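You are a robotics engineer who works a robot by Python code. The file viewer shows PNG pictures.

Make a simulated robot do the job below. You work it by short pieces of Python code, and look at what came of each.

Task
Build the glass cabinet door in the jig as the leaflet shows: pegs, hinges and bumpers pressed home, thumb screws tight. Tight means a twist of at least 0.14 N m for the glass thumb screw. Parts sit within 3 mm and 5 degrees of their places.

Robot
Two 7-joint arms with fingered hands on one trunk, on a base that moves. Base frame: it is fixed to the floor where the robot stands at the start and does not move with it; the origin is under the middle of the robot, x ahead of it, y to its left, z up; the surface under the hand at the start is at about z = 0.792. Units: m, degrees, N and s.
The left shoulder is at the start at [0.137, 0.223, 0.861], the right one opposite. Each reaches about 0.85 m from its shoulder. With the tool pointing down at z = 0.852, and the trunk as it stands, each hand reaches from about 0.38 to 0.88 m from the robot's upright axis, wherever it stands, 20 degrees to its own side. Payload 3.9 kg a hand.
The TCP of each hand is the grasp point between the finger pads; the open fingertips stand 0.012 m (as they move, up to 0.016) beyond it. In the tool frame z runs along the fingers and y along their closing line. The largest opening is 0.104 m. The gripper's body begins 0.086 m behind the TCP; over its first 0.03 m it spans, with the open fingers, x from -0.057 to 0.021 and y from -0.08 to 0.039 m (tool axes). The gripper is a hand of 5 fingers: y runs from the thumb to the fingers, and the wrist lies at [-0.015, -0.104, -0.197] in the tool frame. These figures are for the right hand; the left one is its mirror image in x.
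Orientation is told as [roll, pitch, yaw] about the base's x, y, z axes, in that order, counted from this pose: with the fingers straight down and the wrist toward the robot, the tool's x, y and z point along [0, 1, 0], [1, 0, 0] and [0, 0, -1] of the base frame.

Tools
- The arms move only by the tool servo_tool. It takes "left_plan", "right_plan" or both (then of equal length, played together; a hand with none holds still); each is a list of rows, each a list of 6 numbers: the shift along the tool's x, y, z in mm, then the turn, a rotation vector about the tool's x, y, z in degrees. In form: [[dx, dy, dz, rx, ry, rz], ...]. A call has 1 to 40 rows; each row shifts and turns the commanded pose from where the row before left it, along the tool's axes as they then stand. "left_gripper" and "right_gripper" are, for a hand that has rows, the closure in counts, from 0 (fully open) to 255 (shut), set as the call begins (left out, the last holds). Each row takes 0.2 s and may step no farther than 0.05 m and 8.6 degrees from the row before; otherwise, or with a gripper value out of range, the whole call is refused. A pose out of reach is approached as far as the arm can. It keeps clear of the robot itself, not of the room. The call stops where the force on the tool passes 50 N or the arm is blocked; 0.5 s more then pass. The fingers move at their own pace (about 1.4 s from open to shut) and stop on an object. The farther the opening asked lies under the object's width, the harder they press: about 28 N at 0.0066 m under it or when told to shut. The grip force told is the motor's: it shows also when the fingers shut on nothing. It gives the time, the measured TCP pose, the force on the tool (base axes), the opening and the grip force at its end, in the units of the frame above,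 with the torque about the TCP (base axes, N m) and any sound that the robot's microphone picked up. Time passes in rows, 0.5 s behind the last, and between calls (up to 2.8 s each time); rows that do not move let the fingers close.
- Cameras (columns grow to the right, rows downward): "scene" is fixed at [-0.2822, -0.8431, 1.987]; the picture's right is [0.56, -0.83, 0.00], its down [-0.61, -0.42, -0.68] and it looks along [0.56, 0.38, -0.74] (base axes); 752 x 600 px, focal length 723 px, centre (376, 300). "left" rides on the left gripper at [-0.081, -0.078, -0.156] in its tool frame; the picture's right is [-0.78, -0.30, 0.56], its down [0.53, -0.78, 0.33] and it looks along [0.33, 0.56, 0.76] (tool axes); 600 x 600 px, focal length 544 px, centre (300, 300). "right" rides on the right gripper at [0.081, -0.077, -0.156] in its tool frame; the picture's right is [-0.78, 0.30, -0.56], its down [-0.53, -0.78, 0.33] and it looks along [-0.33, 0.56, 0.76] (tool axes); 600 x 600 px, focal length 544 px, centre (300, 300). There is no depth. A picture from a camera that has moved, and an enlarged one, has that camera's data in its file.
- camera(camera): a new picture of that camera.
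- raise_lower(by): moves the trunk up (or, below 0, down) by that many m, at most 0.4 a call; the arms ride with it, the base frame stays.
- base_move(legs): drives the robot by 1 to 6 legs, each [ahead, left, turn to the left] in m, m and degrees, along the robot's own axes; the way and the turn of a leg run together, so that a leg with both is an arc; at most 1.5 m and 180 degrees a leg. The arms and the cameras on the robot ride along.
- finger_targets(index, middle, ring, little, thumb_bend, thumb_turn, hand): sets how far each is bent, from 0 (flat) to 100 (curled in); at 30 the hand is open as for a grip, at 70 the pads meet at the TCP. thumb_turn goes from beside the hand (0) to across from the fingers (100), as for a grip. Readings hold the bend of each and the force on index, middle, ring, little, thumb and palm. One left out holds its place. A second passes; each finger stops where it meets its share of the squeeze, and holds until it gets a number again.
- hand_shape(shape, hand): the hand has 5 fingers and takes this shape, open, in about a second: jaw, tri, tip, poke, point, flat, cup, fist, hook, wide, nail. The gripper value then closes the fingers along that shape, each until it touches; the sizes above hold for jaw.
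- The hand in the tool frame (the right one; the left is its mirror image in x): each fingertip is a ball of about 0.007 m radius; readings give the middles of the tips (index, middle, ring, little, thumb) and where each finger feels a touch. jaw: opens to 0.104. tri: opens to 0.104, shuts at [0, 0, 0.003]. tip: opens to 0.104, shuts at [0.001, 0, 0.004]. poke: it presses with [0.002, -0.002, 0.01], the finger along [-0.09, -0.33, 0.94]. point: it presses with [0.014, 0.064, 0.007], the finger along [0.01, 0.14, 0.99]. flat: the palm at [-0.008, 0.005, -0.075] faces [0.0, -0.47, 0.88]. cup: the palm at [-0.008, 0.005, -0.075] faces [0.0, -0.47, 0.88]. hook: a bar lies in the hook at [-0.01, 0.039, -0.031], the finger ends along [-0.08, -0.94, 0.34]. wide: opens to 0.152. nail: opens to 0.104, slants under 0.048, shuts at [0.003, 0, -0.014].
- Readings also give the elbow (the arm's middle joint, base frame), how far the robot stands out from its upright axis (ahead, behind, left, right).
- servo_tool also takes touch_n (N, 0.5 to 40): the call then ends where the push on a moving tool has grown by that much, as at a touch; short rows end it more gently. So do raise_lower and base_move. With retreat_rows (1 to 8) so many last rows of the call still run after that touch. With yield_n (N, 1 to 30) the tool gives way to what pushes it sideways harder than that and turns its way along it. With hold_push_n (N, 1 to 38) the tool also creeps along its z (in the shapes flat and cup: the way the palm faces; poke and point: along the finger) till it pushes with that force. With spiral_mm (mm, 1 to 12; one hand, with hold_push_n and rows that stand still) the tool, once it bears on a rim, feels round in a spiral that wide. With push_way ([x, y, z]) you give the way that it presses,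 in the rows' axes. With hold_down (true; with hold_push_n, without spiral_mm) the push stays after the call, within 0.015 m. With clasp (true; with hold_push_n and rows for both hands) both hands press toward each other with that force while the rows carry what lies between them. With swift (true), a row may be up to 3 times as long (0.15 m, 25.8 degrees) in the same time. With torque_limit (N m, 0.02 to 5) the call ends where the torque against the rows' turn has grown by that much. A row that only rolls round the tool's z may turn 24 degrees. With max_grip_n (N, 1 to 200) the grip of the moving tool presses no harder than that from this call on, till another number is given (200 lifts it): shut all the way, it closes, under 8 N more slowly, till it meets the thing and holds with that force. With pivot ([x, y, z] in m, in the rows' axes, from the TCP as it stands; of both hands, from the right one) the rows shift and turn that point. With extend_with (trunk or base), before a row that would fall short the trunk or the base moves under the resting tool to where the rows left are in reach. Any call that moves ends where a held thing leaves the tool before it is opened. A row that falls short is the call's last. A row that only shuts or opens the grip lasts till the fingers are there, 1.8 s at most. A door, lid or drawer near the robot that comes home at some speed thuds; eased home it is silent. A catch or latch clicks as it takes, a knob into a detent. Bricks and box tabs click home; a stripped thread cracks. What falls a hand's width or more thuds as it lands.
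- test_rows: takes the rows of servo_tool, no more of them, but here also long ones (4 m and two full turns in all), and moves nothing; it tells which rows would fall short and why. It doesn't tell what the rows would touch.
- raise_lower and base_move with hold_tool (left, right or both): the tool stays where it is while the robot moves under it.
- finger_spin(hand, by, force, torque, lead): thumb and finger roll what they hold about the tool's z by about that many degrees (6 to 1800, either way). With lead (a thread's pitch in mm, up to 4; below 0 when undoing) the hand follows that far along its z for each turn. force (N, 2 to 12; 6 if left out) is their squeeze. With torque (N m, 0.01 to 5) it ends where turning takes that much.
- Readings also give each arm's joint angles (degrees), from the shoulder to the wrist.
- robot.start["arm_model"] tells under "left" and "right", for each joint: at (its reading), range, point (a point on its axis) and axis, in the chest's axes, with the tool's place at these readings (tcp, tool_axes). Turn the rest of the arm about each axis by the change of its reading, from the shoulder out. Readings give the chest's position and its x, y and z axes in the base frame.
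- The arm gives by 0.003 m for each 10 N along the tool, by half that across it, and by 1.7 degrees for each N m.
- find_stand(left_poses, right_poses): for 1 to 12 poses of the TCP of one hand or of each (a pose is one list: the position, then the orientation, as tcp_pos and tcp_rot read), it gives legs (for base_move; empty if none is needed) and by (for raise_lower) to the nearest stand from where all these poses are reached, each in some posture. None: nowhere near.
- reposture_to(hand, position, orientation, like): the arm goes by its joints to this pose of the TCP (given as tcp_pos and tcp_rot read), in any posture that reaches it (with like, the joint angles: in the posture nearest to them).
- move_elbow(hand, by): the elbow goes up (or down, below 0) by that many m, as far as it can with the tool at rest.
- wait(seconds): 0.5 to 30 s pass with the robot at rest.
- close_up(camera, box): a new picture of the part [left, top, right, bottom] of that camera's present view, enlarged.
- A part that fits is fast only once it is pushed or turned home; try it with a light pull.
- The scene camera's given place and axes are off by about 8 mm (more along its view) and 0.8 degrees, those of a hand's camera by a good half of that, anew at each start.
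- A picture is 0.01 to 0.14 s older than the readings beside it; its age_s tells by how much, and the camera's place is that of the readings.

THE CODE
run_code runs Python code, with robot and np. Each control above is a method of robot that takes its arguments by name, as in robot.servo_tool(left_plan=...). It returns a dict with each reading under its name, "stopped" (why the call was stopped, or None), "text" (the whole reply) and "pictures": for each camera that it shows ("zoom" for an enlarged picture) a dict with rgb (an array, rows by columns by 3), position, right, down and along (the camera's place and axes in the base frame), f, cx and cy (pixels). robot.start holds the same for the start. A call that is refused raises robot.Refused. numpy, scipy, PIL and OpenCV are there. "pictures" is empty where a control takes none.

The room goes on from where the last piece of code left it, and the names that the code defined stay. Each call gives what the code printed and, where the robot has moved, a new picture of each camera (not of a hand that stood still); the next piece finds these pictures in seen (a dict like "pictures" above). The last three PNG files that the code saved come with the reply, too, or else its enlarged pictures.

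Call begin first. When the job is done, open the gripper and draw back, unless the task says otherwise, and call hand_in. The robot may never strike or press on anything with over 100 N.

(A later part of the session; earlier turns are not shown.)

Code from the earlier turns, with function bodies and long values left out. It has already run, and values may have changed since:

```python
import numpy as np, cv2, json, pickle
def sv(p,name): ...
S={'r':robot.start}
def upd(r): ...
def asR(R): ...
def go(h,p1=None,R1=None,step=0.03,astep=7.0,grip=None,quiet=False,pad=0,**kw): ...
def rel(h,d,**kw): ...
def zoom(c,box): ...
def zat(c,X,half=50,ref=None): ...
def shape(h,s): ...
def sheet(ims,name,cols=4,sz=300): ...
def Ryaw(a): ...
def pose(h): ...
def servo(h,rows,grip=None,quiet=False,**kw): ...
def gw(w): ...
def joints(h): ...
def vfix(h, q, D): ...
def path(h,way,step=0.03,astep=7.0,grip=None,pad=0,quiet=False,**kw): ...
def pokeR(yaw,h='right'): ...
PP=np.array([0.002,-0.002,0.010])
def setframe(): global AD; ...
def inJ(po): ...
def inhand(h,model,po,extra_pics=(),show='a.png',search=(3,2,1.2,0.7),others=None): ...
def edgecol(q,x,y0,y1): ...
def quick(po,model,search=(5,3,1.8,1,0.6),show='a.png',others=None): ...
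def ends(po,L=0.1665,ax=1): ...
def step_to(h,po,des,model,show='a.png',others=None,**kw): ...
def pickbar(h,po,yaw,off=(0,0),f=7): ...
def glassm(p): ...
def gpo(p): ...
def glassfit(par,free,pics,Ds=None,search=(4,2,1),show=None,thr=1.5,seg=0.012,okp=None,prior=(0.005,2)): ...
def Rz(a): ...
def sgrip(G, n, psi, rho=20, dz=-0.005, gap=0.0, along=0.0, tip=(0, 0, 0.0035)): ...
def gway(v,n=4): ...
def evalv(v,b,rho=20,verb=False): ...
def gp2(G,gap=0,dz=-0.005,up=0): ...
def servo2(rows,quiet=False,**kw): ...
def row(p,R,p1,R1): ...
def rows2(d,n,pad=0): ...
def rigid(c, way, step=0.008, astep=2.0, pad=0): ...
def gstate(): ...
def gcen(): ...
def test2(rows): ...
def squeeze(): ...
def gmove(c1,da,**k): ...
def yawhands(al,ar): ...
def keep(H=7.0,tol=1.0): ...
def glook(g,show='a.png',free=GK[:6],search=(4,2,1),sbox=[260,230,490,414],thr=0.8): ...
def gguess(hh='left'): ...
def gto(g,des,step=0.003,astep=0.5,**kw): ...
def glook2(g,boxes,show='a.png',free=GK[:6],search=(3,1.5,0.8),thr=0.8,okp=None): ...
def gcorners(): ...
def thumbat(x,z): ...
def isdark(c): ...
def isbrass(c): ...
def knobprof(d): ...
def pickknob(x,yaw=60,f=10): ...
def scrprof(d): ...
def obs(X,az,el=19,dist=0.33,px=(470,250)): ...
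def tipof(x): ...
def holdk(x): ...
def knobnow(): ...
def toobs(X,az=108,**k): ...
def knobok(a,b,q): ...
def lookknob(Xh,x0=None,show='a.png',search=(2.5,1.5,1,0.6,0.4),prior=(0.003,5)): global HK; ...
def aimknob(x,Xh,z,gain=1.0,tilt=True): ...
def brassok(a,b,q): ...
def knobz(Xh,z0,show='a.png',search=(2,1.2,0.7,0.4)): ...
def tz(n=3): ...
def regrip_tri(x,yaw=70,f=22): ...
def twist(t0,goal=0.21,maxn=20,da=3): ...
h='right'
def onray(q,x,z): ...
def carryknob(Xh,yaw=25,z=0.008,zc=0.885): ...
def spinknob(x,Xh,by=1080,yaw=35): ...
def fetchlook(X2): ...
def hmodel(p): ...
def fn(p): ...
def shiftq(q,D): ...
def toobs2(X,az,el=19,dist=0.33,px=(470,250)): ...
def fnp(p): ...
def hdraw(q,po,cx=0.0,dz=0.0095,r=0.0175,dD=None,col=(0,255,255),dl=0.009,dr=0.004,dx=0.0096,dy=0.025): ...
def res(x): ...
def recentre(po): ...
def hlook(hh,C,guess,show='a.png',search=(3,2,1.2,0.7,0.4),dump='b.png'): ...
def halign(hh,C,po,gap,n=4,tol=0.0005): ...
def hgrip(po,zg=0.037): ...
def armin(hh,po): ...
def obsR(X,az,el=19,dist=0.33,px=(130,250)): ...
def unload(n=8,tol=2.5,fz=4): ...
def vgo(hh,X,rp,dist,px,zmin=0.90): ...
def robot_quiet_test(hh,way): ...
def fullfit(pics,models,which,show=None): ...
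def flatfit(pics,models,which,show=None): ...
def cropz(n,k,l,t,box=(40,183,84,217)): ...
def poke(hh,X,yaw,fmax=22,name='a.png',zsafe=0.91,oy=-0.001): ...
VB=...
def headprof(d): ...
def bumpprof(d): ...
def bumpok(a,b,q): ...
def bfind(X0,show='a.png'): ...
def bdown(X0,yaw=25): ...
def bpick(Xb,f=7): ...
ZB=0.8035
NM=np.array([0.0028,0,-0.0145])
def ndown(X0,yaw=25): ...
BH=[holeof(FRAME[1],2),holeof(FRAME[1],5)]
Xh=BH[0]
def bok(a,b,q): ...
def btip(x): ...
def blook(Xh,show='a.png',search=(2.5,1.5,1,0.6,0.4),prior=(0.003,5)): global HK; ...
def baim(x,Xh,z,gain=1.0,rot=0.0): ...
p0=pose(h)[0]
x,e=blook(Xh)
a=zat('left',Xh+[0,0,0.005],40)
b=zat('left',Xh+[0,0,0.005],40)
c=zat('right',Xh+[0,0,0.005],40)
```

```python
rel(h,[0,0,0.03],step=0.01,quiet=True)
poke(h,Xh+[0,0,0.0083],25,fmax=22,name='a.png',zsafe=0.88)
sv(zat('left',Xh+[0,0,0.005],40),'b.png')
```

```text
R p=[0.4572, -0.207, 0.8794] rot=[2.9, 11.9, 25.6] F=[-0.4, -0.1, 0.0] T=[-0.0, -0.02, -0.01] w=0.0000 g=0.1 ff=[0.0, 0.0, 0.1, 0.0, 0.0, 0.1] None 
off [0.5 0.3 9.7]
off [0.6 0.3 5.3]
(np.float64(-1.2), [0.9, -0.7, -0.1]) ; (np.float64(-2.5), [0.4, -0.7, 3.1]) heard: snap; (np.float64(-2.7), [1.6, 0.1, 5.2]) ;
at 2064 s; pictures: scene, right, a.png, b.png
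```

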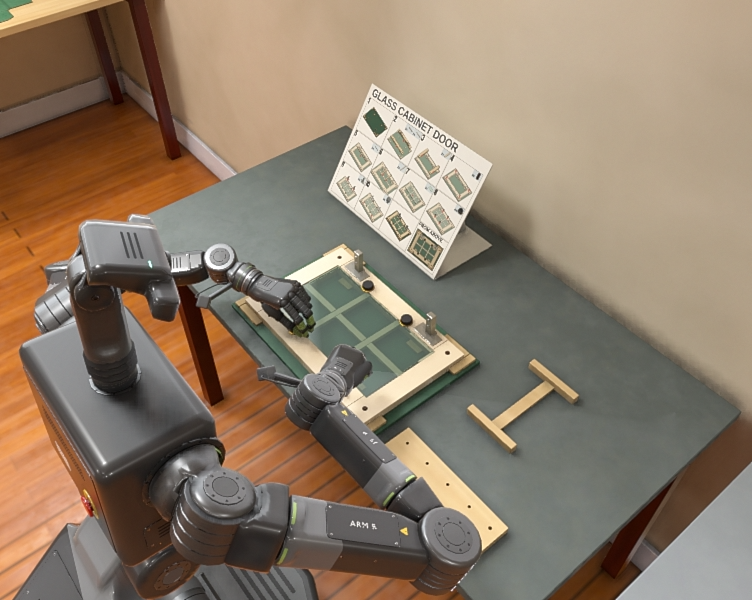

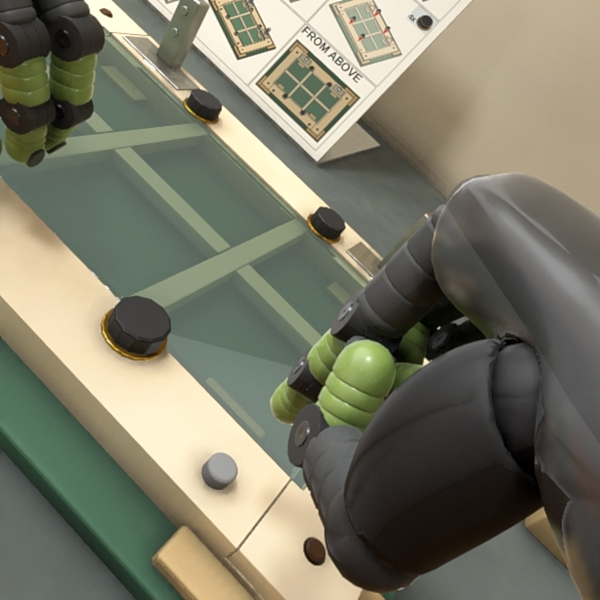

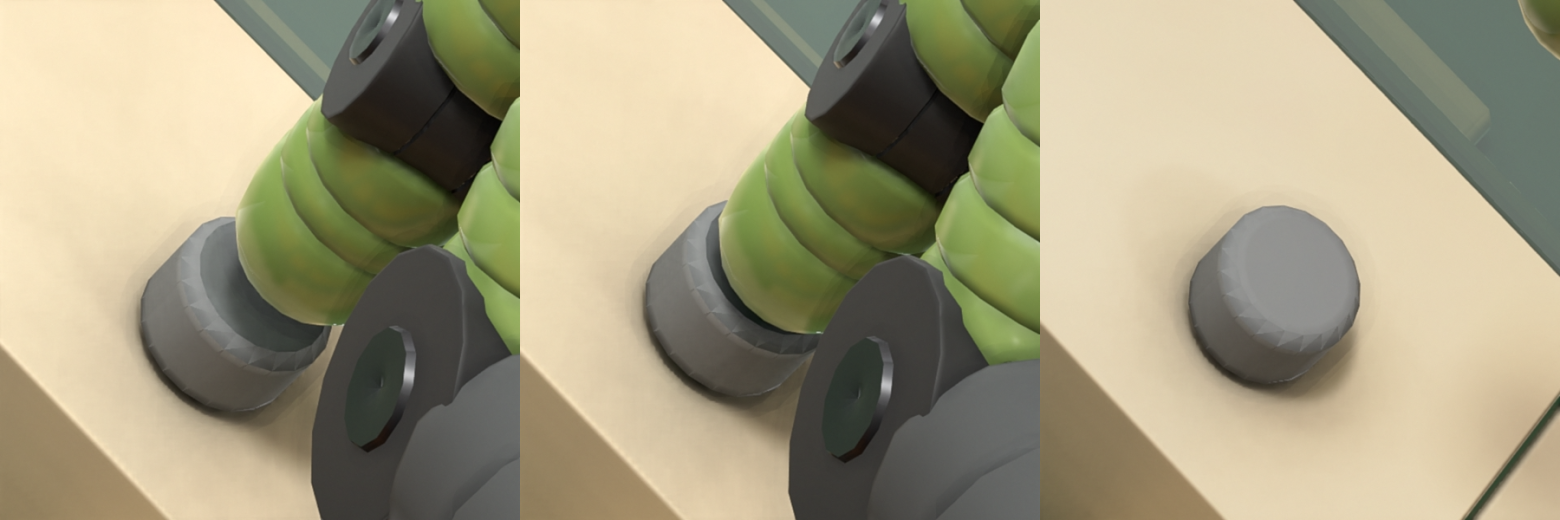

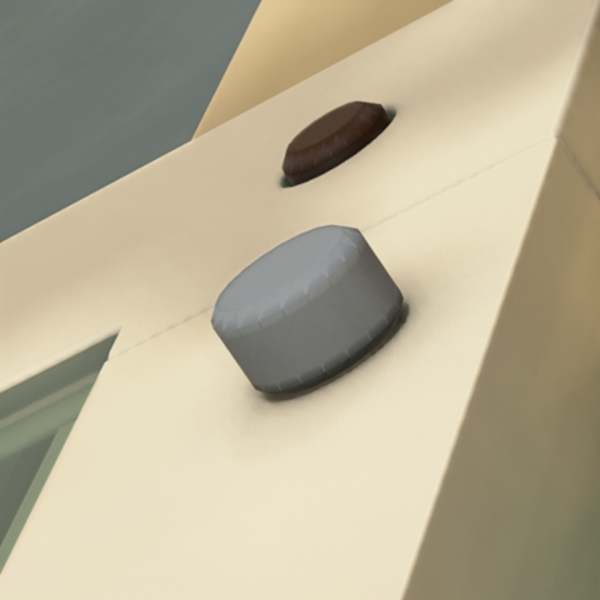

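```python
Xh=BH[1]
rel(h,[0,0,0.02],step=0.01,quiet=True)
X1=onray(VB[3],np.r_[0.4285,-0.5757,0.804],ZB);print(X1)
go(h,np.array([0.45,-0.40,0.89]),Ryaw(25),quiet=True)
shape(h,'nail');servo(h,[[0]*6]*6,grip=gw(0.023),quiet=True,max_grip_n=200)
pl,Rl=pose('left');go('left',pl+[0,0.05,0.06],Rl,quiet=True)
P,rp=obs(Xh+[0,0,0.003],112,el=17);print(np.round(P,3),robot_quiet_test('left',[(P+[0,0,0.03],rp),(P,rp)]))
go('left',P+[0,0,0.05],rp,quiet=True);joints('left')
for rp in ([0,0,25],[0,12,25],[0,-10,25]):
    print(rp,robot_quiet_test(h,[(np.array([0.47,-0.2,0.86]),rp),(Xh+[0,0,0.03],rp),(Xh,rp)]))
def ndown(X0,R):
    p,_=pose(h)
    at=lambda X,zz: np.r_[X[:2],zz]-R@NM
    path(h,[(np.r_[p[:2],max(p[2],0.83)],None),(at(X0,0.85),R),(at(X0,0.826),R)],grip=gw(0.023),pad=2,quiet=True,step=0.02)
    Xb,q=bfind(X0);vfix(h,q,np.zeros(6))
    go(h,at(Xb,0.809),R,step=0.004,pad=2,quiet=True,touch_n=4)
    for i in range(3):
        Xb,q=bfind(Xb,show='b.png');vfix(h,q,np.zeros(6));p,R1=pose(h);e=Ryaw(25).T@(Xb-p-R1@NM);print('bumper - pinch',np.round(e*1e3,1))
        if np.hypot(*e[:2])<0.0006: break
        go(h,at(Xb,0.8085),R,step=0.002,pad=2,quiet=True)
    return Xb
Xb=ndown(X1,asR([0,-4,25]))
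r=servo(h,[[0]*6]*8,hold_push_n=3);print(S['right_finger forces'],S['right_touch'])
Xb2,q=bfind(Xb,show='b.png');p,R1=pose(h);print('bumper - pinch',np.round((R1.T@(Xb2-p)-NM)*1e3,1))
```

```text
[ 0.42876411 -0.57569893  0.8035    ]
R p=[0.4501, -0.4016, 0.8907] rot=[-0.1, -0.1, 24.9] F=[0.4, -0.2, 0.1] T=[0.02, -0.0, -0.01] w=0.0945 g=0.1 ff=[0.0, 0.0, 0.0, 0.0, 0.0, 0.1] None 
[0.477 0.226 0.846] True
left [14.1, 65.0, 2.7, 72.8, 141.9, -86.9, -86.9] elbow [0.132 0.326 0.967]
[0, 0, 25] True
[0, 12, 25] True
[0, -10, 25] True
revfit n [55] rms 0.53 [ 0.4286 -0.5758  0.8051] tilt [-0. -0.] {}
revfit n [49] rms 0.64 [ 0.4265 -0.5751  0.8054] tilt [-0. -0.] {}
bumper - pinch [ 1.3 -1.   7.1]
revfit n [47] rms 0.69 [ 0.4263 -0.575   0.8046] tilt [-0. -0.] {}
bumper - pinch [-0.4 -1.1  4. ]
revfit n [49] rms 0.59 [ 0.4273 -0.5757  0.8051] tilt [-0. -0.] {}
bumper - pinch [-0.7  0.4  5.4]
R p=[0.4309, -0.5783, 0.7902] rot=[-0.0, -4.1, 25.0] F=[0.0, -1.2, 5.5] T=[-0.02, 0.1, 0.0] w=0.0225 g=0.1 ff=[0.1, 0.1, 0.0, 0.0, 4.7, 0.0]  
[0.1, 0.1, 0.0, 0.0, 4.7, 0.0] [None, None, None, None, [-0.0013, -0.0214, -0.0073]]
revfit n [49] rms 0.51 [ 0.4277 -0.5752  0.8053] tilt [-0. -0.] {}
bumper - pinch [0.4 0.6 1.2]
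at 2084 s; pictures: scene, right, left, a.png, b.png
```

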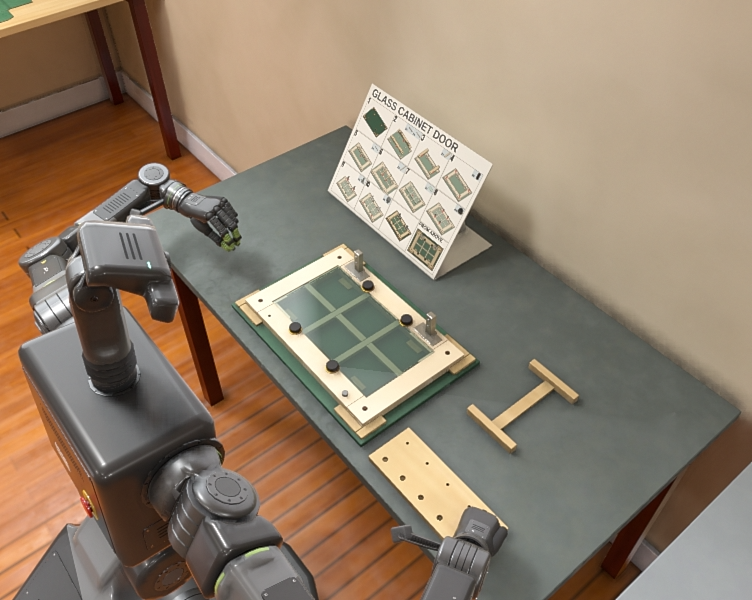

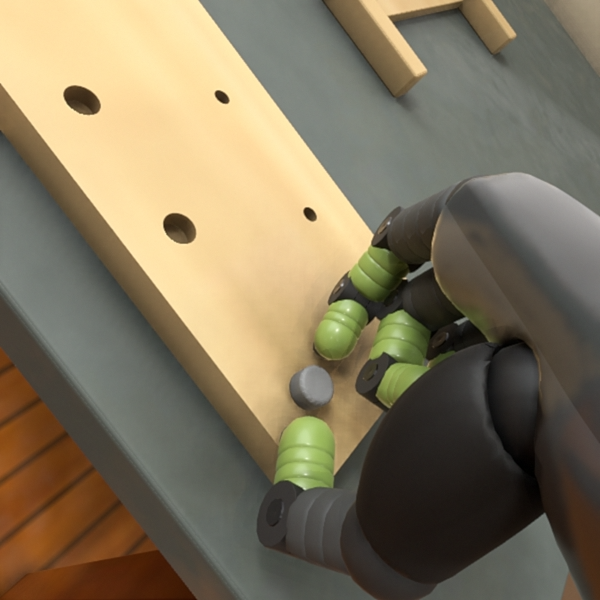

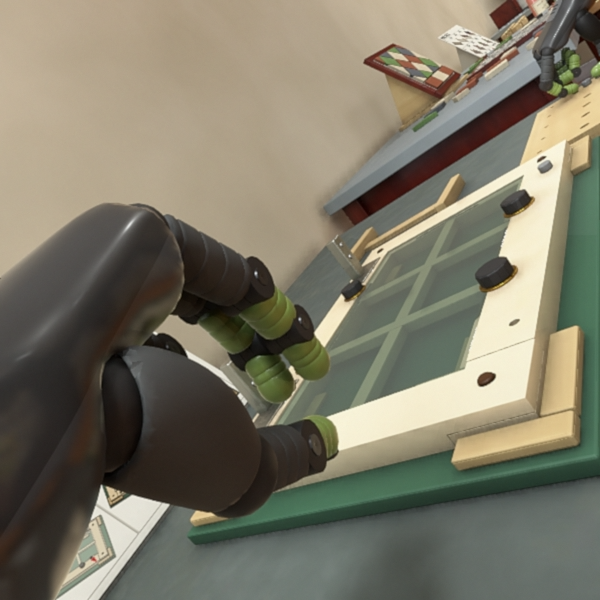

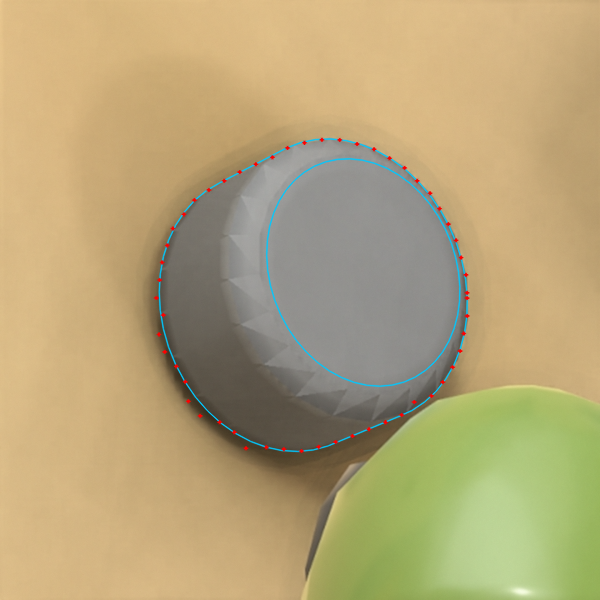

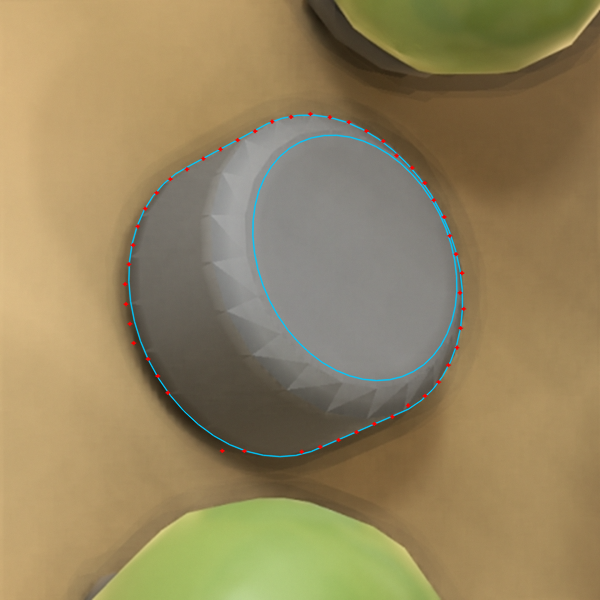

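```python
p,R1=pose(h);c=p+R1@NM;R2=asR([0,-3,25]);go(h,c-R2@NM+[0,0,0.0004],R2,pad=1,quiet=True)
r=servo(h,[[0]*6]*8,grip=255,max_grip_n=5,hold_push_n=3);print(np.round(S['right_fingertips'],4)[[0,4]].tolist(),S['right_touch'])
ims=[zoom(h,[265,335,375,445])]
r=rel(h,[0,0,0.011],step=0.002);print(S['right_touch'])
for i in range(2):
    upd(robot.wait(seconds=3))
    print(S['right_width'],np.round(S['right_fingertips'],4)[[0,4]].tolist(),S['right_touch'],S['right_finger forces'])
    ims.append(zoom(h,[265,335,375,445]))
sheet(ims,'a.png',3,520)
```

```text
R p=[0.43, -0.578, 0.7886] rot=[0.1, -3.0, 25.0] F=[-0.1, 0.2, 3.5] T=[0.03, 0.02, 0.04] w=0.0079 g=4.5 ff=[6.5, 0.0, 0.0, 0.1, 6.7, 0.0]  
[[0.0027, 0.0102, -0.014], [0.003, -0.0132, -0.0159]] [[0.0036, 0.0054, -0.0117], None, None, None, [0.0024, -0.0081, -0.0139]]
R p=[0.4303, -0.5785, 0.7987] rot=[0.0, -3.0, 25.0] F=[-0.1, -0.1, -1.0] T=[0.01, -0.04, -0.01] w=0.0078 g=4.7 ff=[4.9, 0.0, 0.0, 0.0, 4.7, 0.0]  
[[0.0045, 0.0055, -0.0138], None, None, None, [0.0036, -0.0076, -0.0149]]
0.0078 [[0.0036, 0.0099, -0.0128], [0.0022, -0.013, -0.0148]] [[0.0042, 0.005, -0.0124], None, None, None, [0.0029, -0.0078, -0.014]] [4.9, 0.0, 0.0, 0.0, 4.9, 0.0]
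0.0078 [[0.0036, 0.0099, -0.0128], [0.0022, -0.013, -0.0148]] [[0.004, 0.0053, -0.0128], None, None, None, [0.0034, -0.0083, -0.0142]] [4.9, 0.0, 0.0, 0.1, 4.8, 0.0]
at 2096 s; pictures: scene, right, a.png
```

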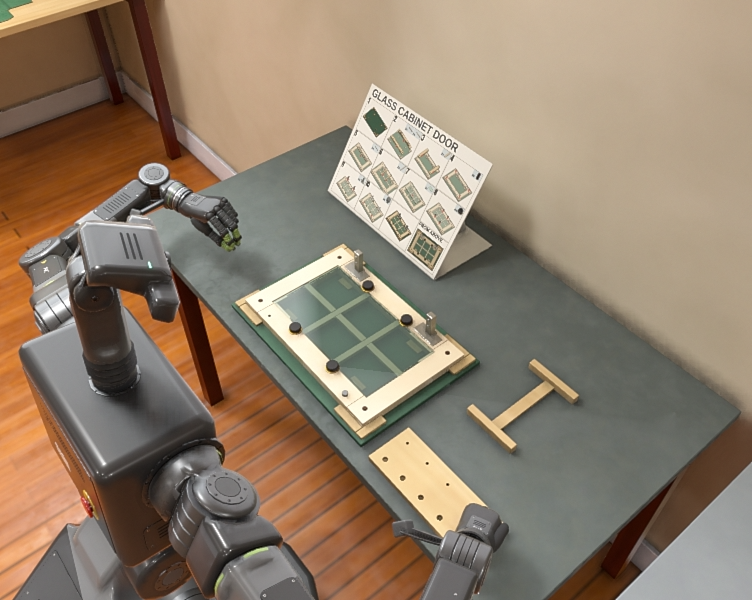

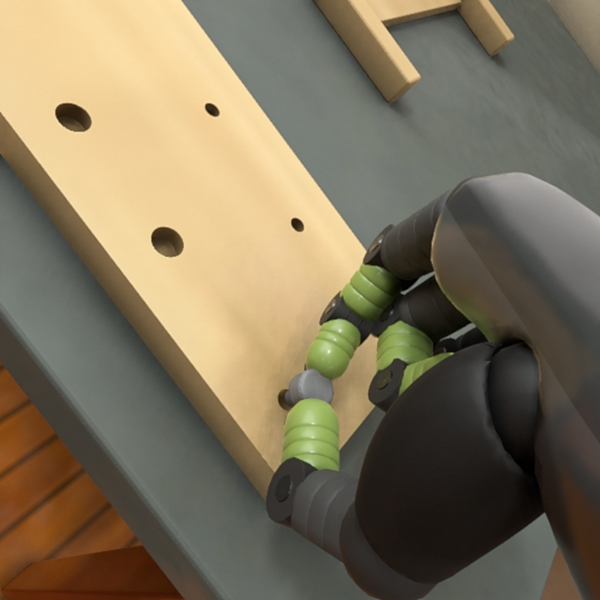

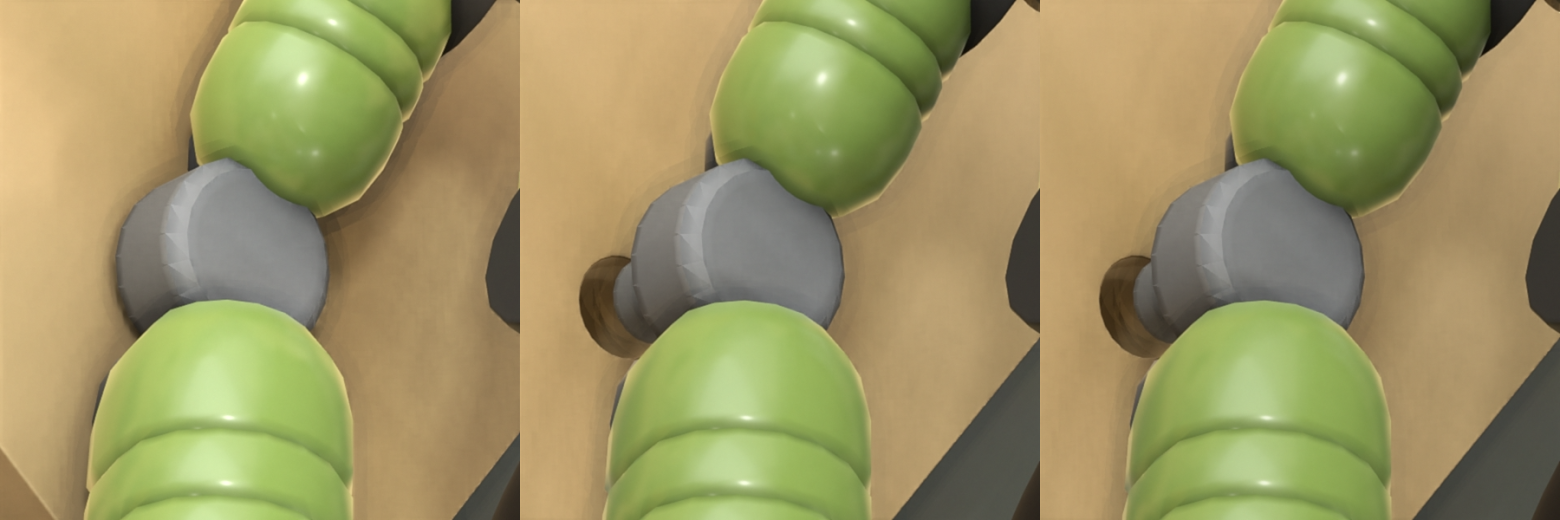

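```python
P,rp=obs(Xh+[0,0,0.003],112,el=17);go('left',P,rp,step=0.015,pad=1,quiet=True);joints('left')
HB=np.array([0.0028,-0.0012,-0.0150])
R=asR([0,-3,25]);p,_=pose(h)
Pt=Xh+[0,0,0.030]-R@HB
r=path(h,[(p+[0,0,0.02],None),(np.r_[p[0]+0.03,p[1]+0.05,0.845],None),(np.array([0.49,-0.2,0.85]),R),(np.r_[Pt[:2]+[0.01,-0.01],0.848],R),(Pt,R)],step=0.012,pad=2);joints(h)
p,R1=pose(h);Xt=p+R1@HB
HK=(HB,R1.T@np.array([0,0,1.]))
x,e=blook(Xh,search=(4,3,2,1.2,0.7,0.4),prior=(0.003,8))
```

```text
left [16.1, 60.3, -0.4, 67.3, 137.8, -88.7, -91.8] elbow [0.139 0.31  0.944]
R p=[0.4612, 0.0623, 0.8268] rot=[-0.1, -2.9, 25.0] F=[0.2, 0.3, 0.4] T=[0.0, -0.01, 0.0] w=0.0075 g=4.9 ff=[4.0, 0.0, 0.0, 0.0, 3.8, 0.0]  
right [77.7, -16.9, -88.1, 81.4, 33.4, -81.6, 73.1] elbow [ 0.378 -0.305  1.003]
revfit n [31, 33] rms 0.57 [0.457  0.0655 0.8421] tilt [ 1.9 -7.2] {}
tip - hole [ 0.26  2.06 14.27] tilt [ 1.9 -7.2] 0.0075
at 2111 s; pictures: scene, right, left, a.png
```

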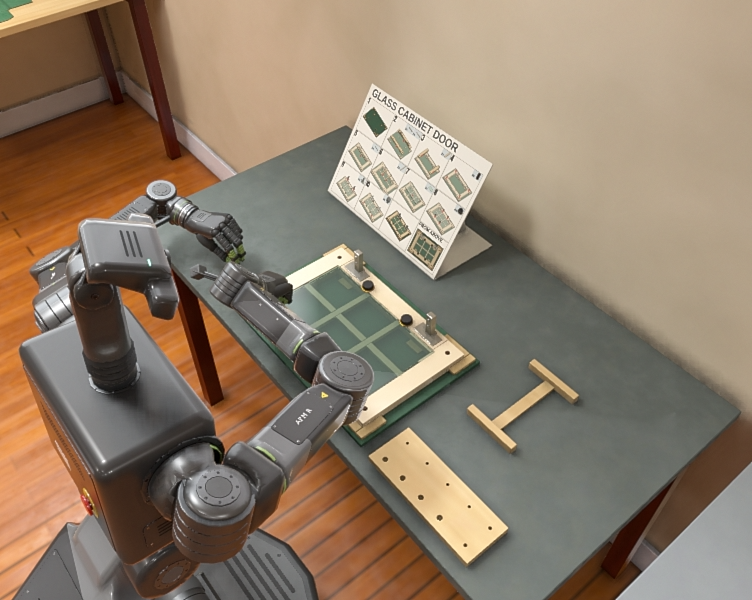

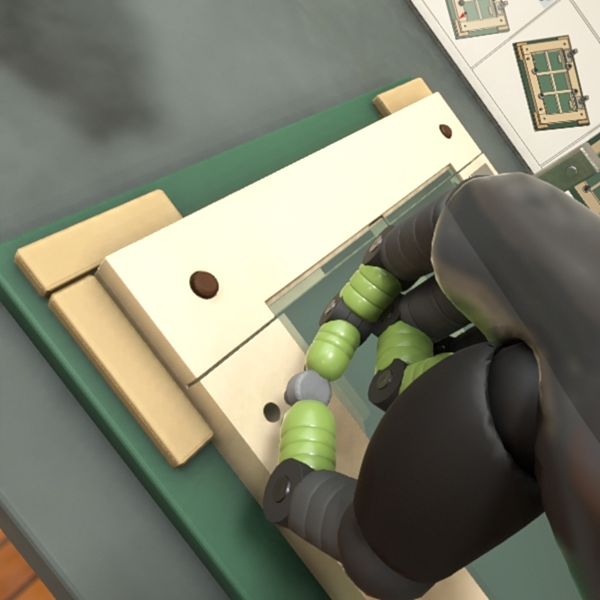

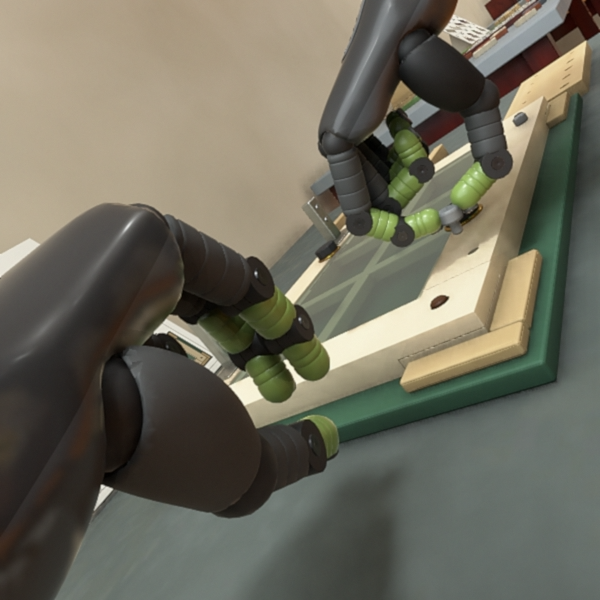

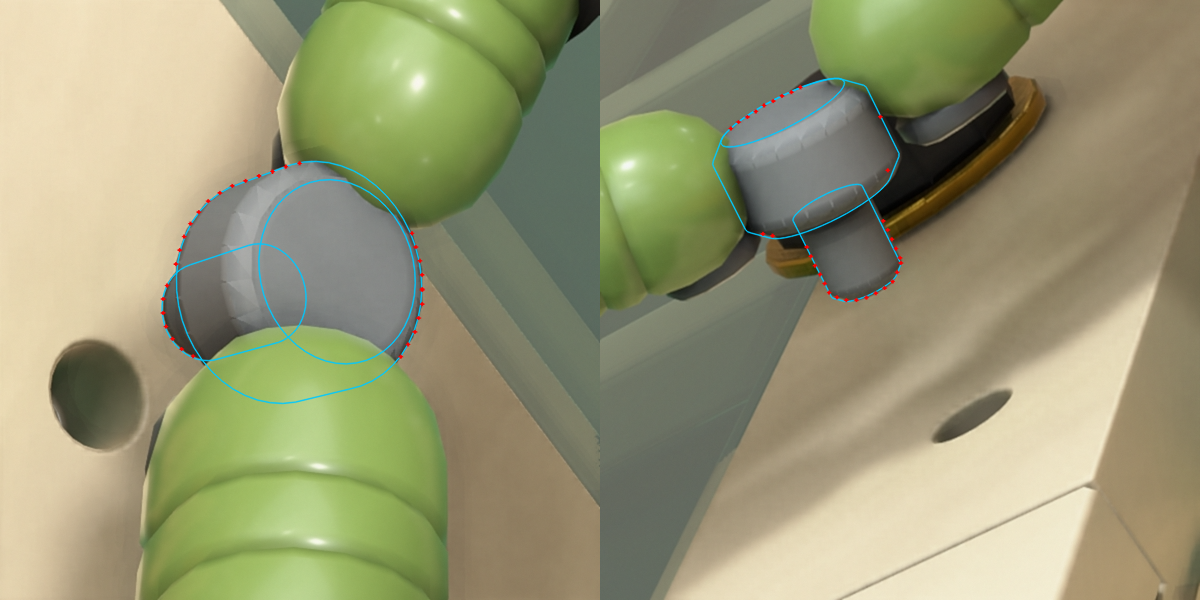

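```python
baim(x,Xh,0.004,rot=5);x,e=blook(Xh)
for i in range(5):
    if np.hypot(*e[:2])>0.0004 or e[2]>0.0026:
        baim(x,Xh,0.0016,0.8);x,e=blook(Xh)
joints(h)
```

```text
revfit n [26, 32] rms 0.74 [0.4583 0.0637 0.8319] tilt [-0.  -4.5] {}
tip - hole [ 0.77 -0.22  3.91] tilt [-0.  -4.5] 0.0075
revfit n [28, 31] rms 0.85 [0.4586 0.064  0.8294] tilt [-0.5 -4.4] {}
tip - hole [ 1.05 -0.06  1.47] tilt [-0.5 -4.4] 0.0075
revfit n [28, 29] rms 0.82 [0.457  0.0641 0.8292] tilt [-1.1 -5.2] {}
tip - hole [-0.31 -0.14  1.3 ] tilt [-1.1 -5.2] 0.0075
right [76.5, -17.4, -86.8, 77.7, 37.2, -81.0, 69.8] elbow [ 0.373 -0.303  0.998]
at 2114 s; pictures: scene, right, a.png
```

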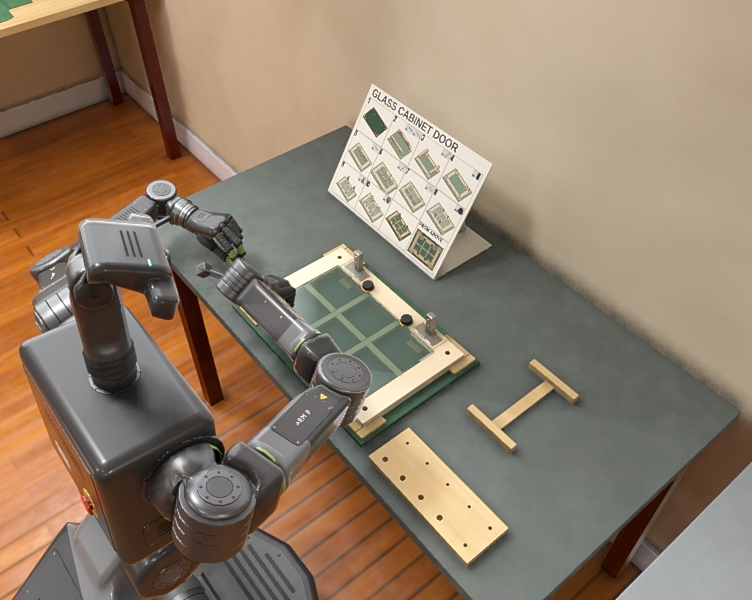

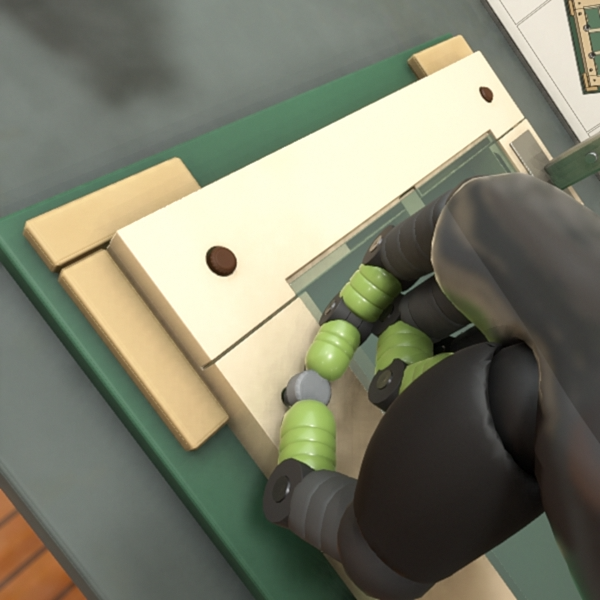

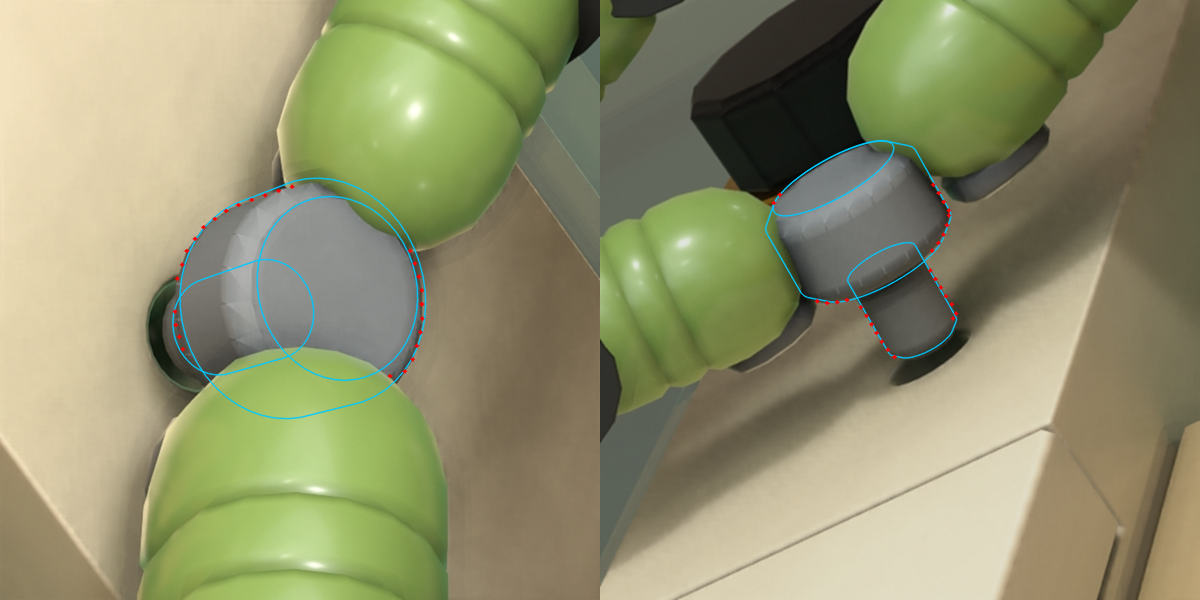

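```python
p0=pose(h)[0]
r=rel(h,[0.0005,-0.0003,-0.0072],step=0.0006,touch_n=3);print(pose(h)[0]-p0,S['right_touch'])
x,e=blook(Xh)
```

```text
R p=[0.4605, 0.0607, 0.8081] rot=[0.5, 2.0, 25.0] F=[0.8, 1.2, 1.1] T=[0.0, 0.02, -0.03] w=0.0076 g=5.2 ff=[5.6, 0.1, 0.0, 0.0, 4.1, 0.0]  
[ 0.00055345 -0.00042683 -0.00707841] [[0.0027, 0.0053, -0.0114], None, None, None, [0.0033, -0.0081, -0.0131]]
revfit n [24, 21] rms 0.80 [0.4576 0.0627 0.8234] tilt [ 0.4 -6.5] {}
tip - hole [ 0.67 -1.11 -4.49] tilt [ 0.4 -6.5] 0.0076
at 2117 s; pictures: scene, right, a.png
```

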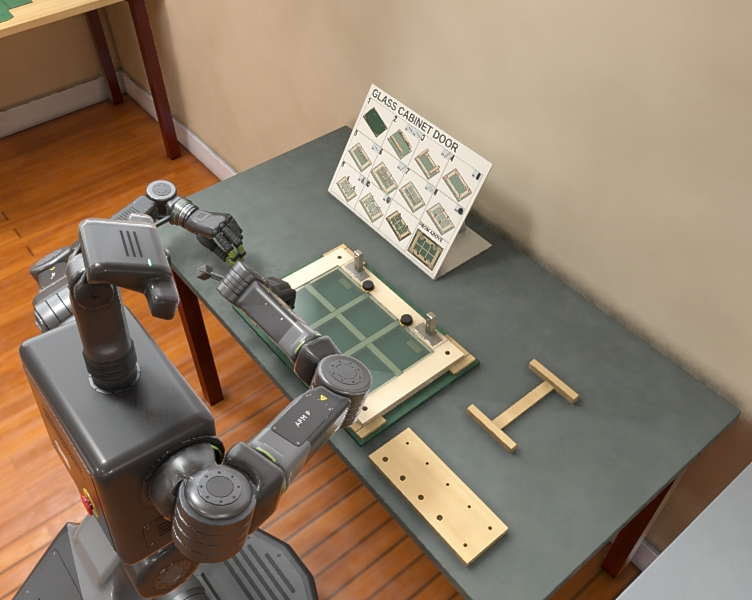

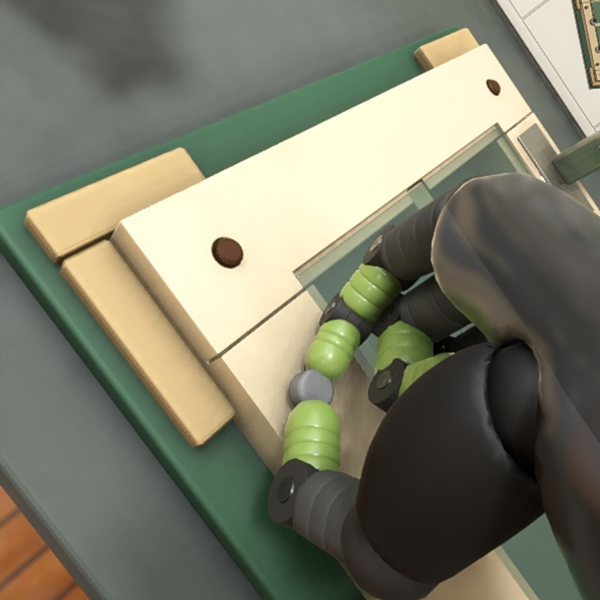

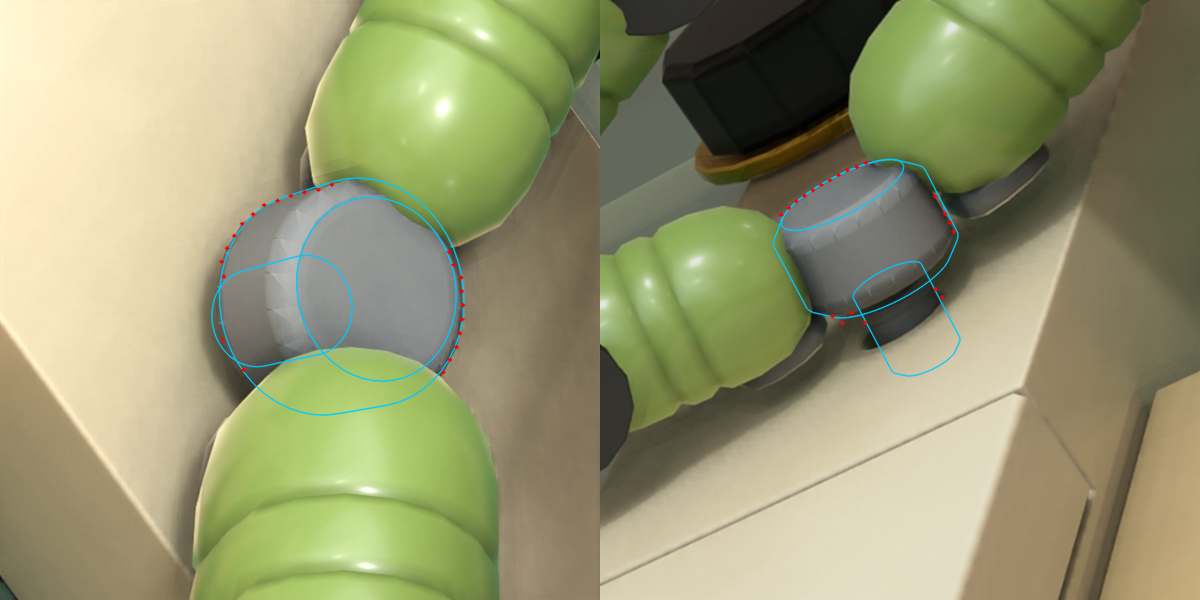

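```python
r=servo(h,[[0]*6]*6,grip=gw(0.022))
r=rel(h,[0,0,0.05],step=0.005,pad=1)
b=zat('left',Xh+[0,0,0.005],40);c=zat('right',Xh+[0,0,0.005],40);sheet([b,c],'a.png',2,520)
for yaw in (25,45,60):
    R=pokeR(yaw);print(yaw,robot_quiet_test(h,[(Xh+[0,0,0.06]-R@PP,R),(Xh-R@PP,R)]))
```

```text
R p=[0.4597, 0.0605, 0.8092] rot=[0.5, 2.0, 25.0] F=[0.0, 0.0, 0.2] T=[0.03, -0.02, -0.02] w=0.0221 g=0.0 ff=[0.0, 0.0, 0.0, 0.1, 0.0, 0.0]  
R p=[0.4597, 0.0602, 0.8589] rot=[0.5, 2.0, 25.0] F=[0.2, -0.2, 0.5] T=[0.01, 0.0, -0.03] w=0.0221 g=0.0 ff=[0.1, 0.0, 0.0, 0.0, 0.1, 0.0]  
25 True
45 True
60 True
at 2121 s; pictures: scene, right, a.png
```

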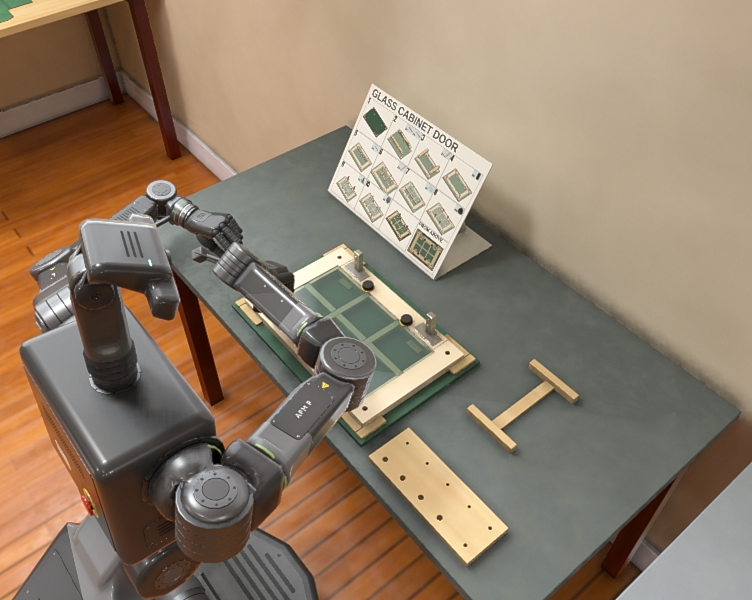

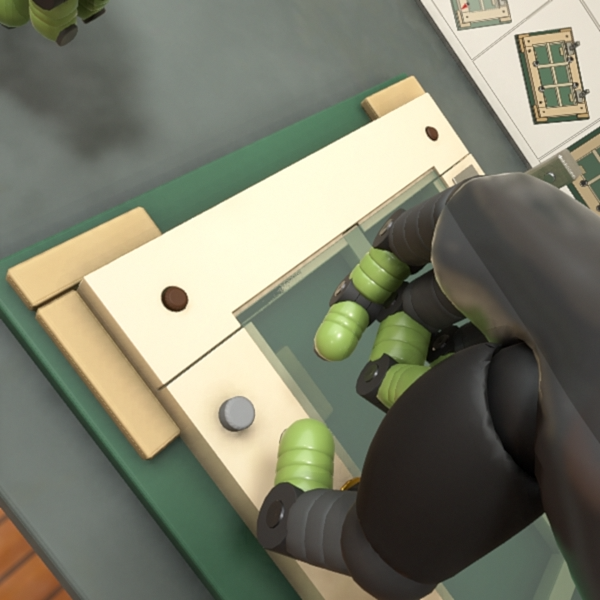

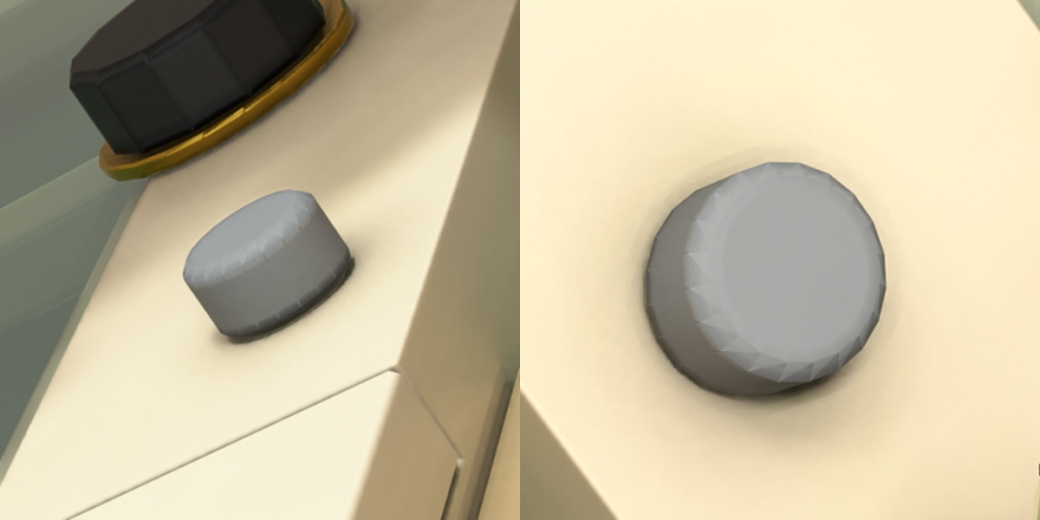

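```python
rel(h,[0,0,0.02],step=0.01,quiet=True)
poke(h,Xh+[0,0,0.0083],45,fmax=22,name='a.png',zsafe=0.88)
sv(zat('left',Xh+[0,0,0.005],40),'b.png')
```

```text
R p=[0.4597, 0.06, 0.8786] rot=[0.5, 1.9, 24.9] F=[-0.3, 0.5, 0.6] T=[0.02, 0.02, -0.03] w=0.0000 g=0.0 ff=[0.0, 0.0, 0.0, 0.0, 0.0, 0.0] None 
off [-0.5  0.7 10.5]
off [-0.5 -0.2  4.5]
(np.float64(-1.1), [-0.8, -0.0, -0.5]) ; (np.float64(-1.7), [-0.1, -1.3, 2.9]) heard: snap; (np.float64(-2.1), [0.2, -0.6, 5.0]) ;
at 2133 s; pictures: scene, right, a.png, b.png
```

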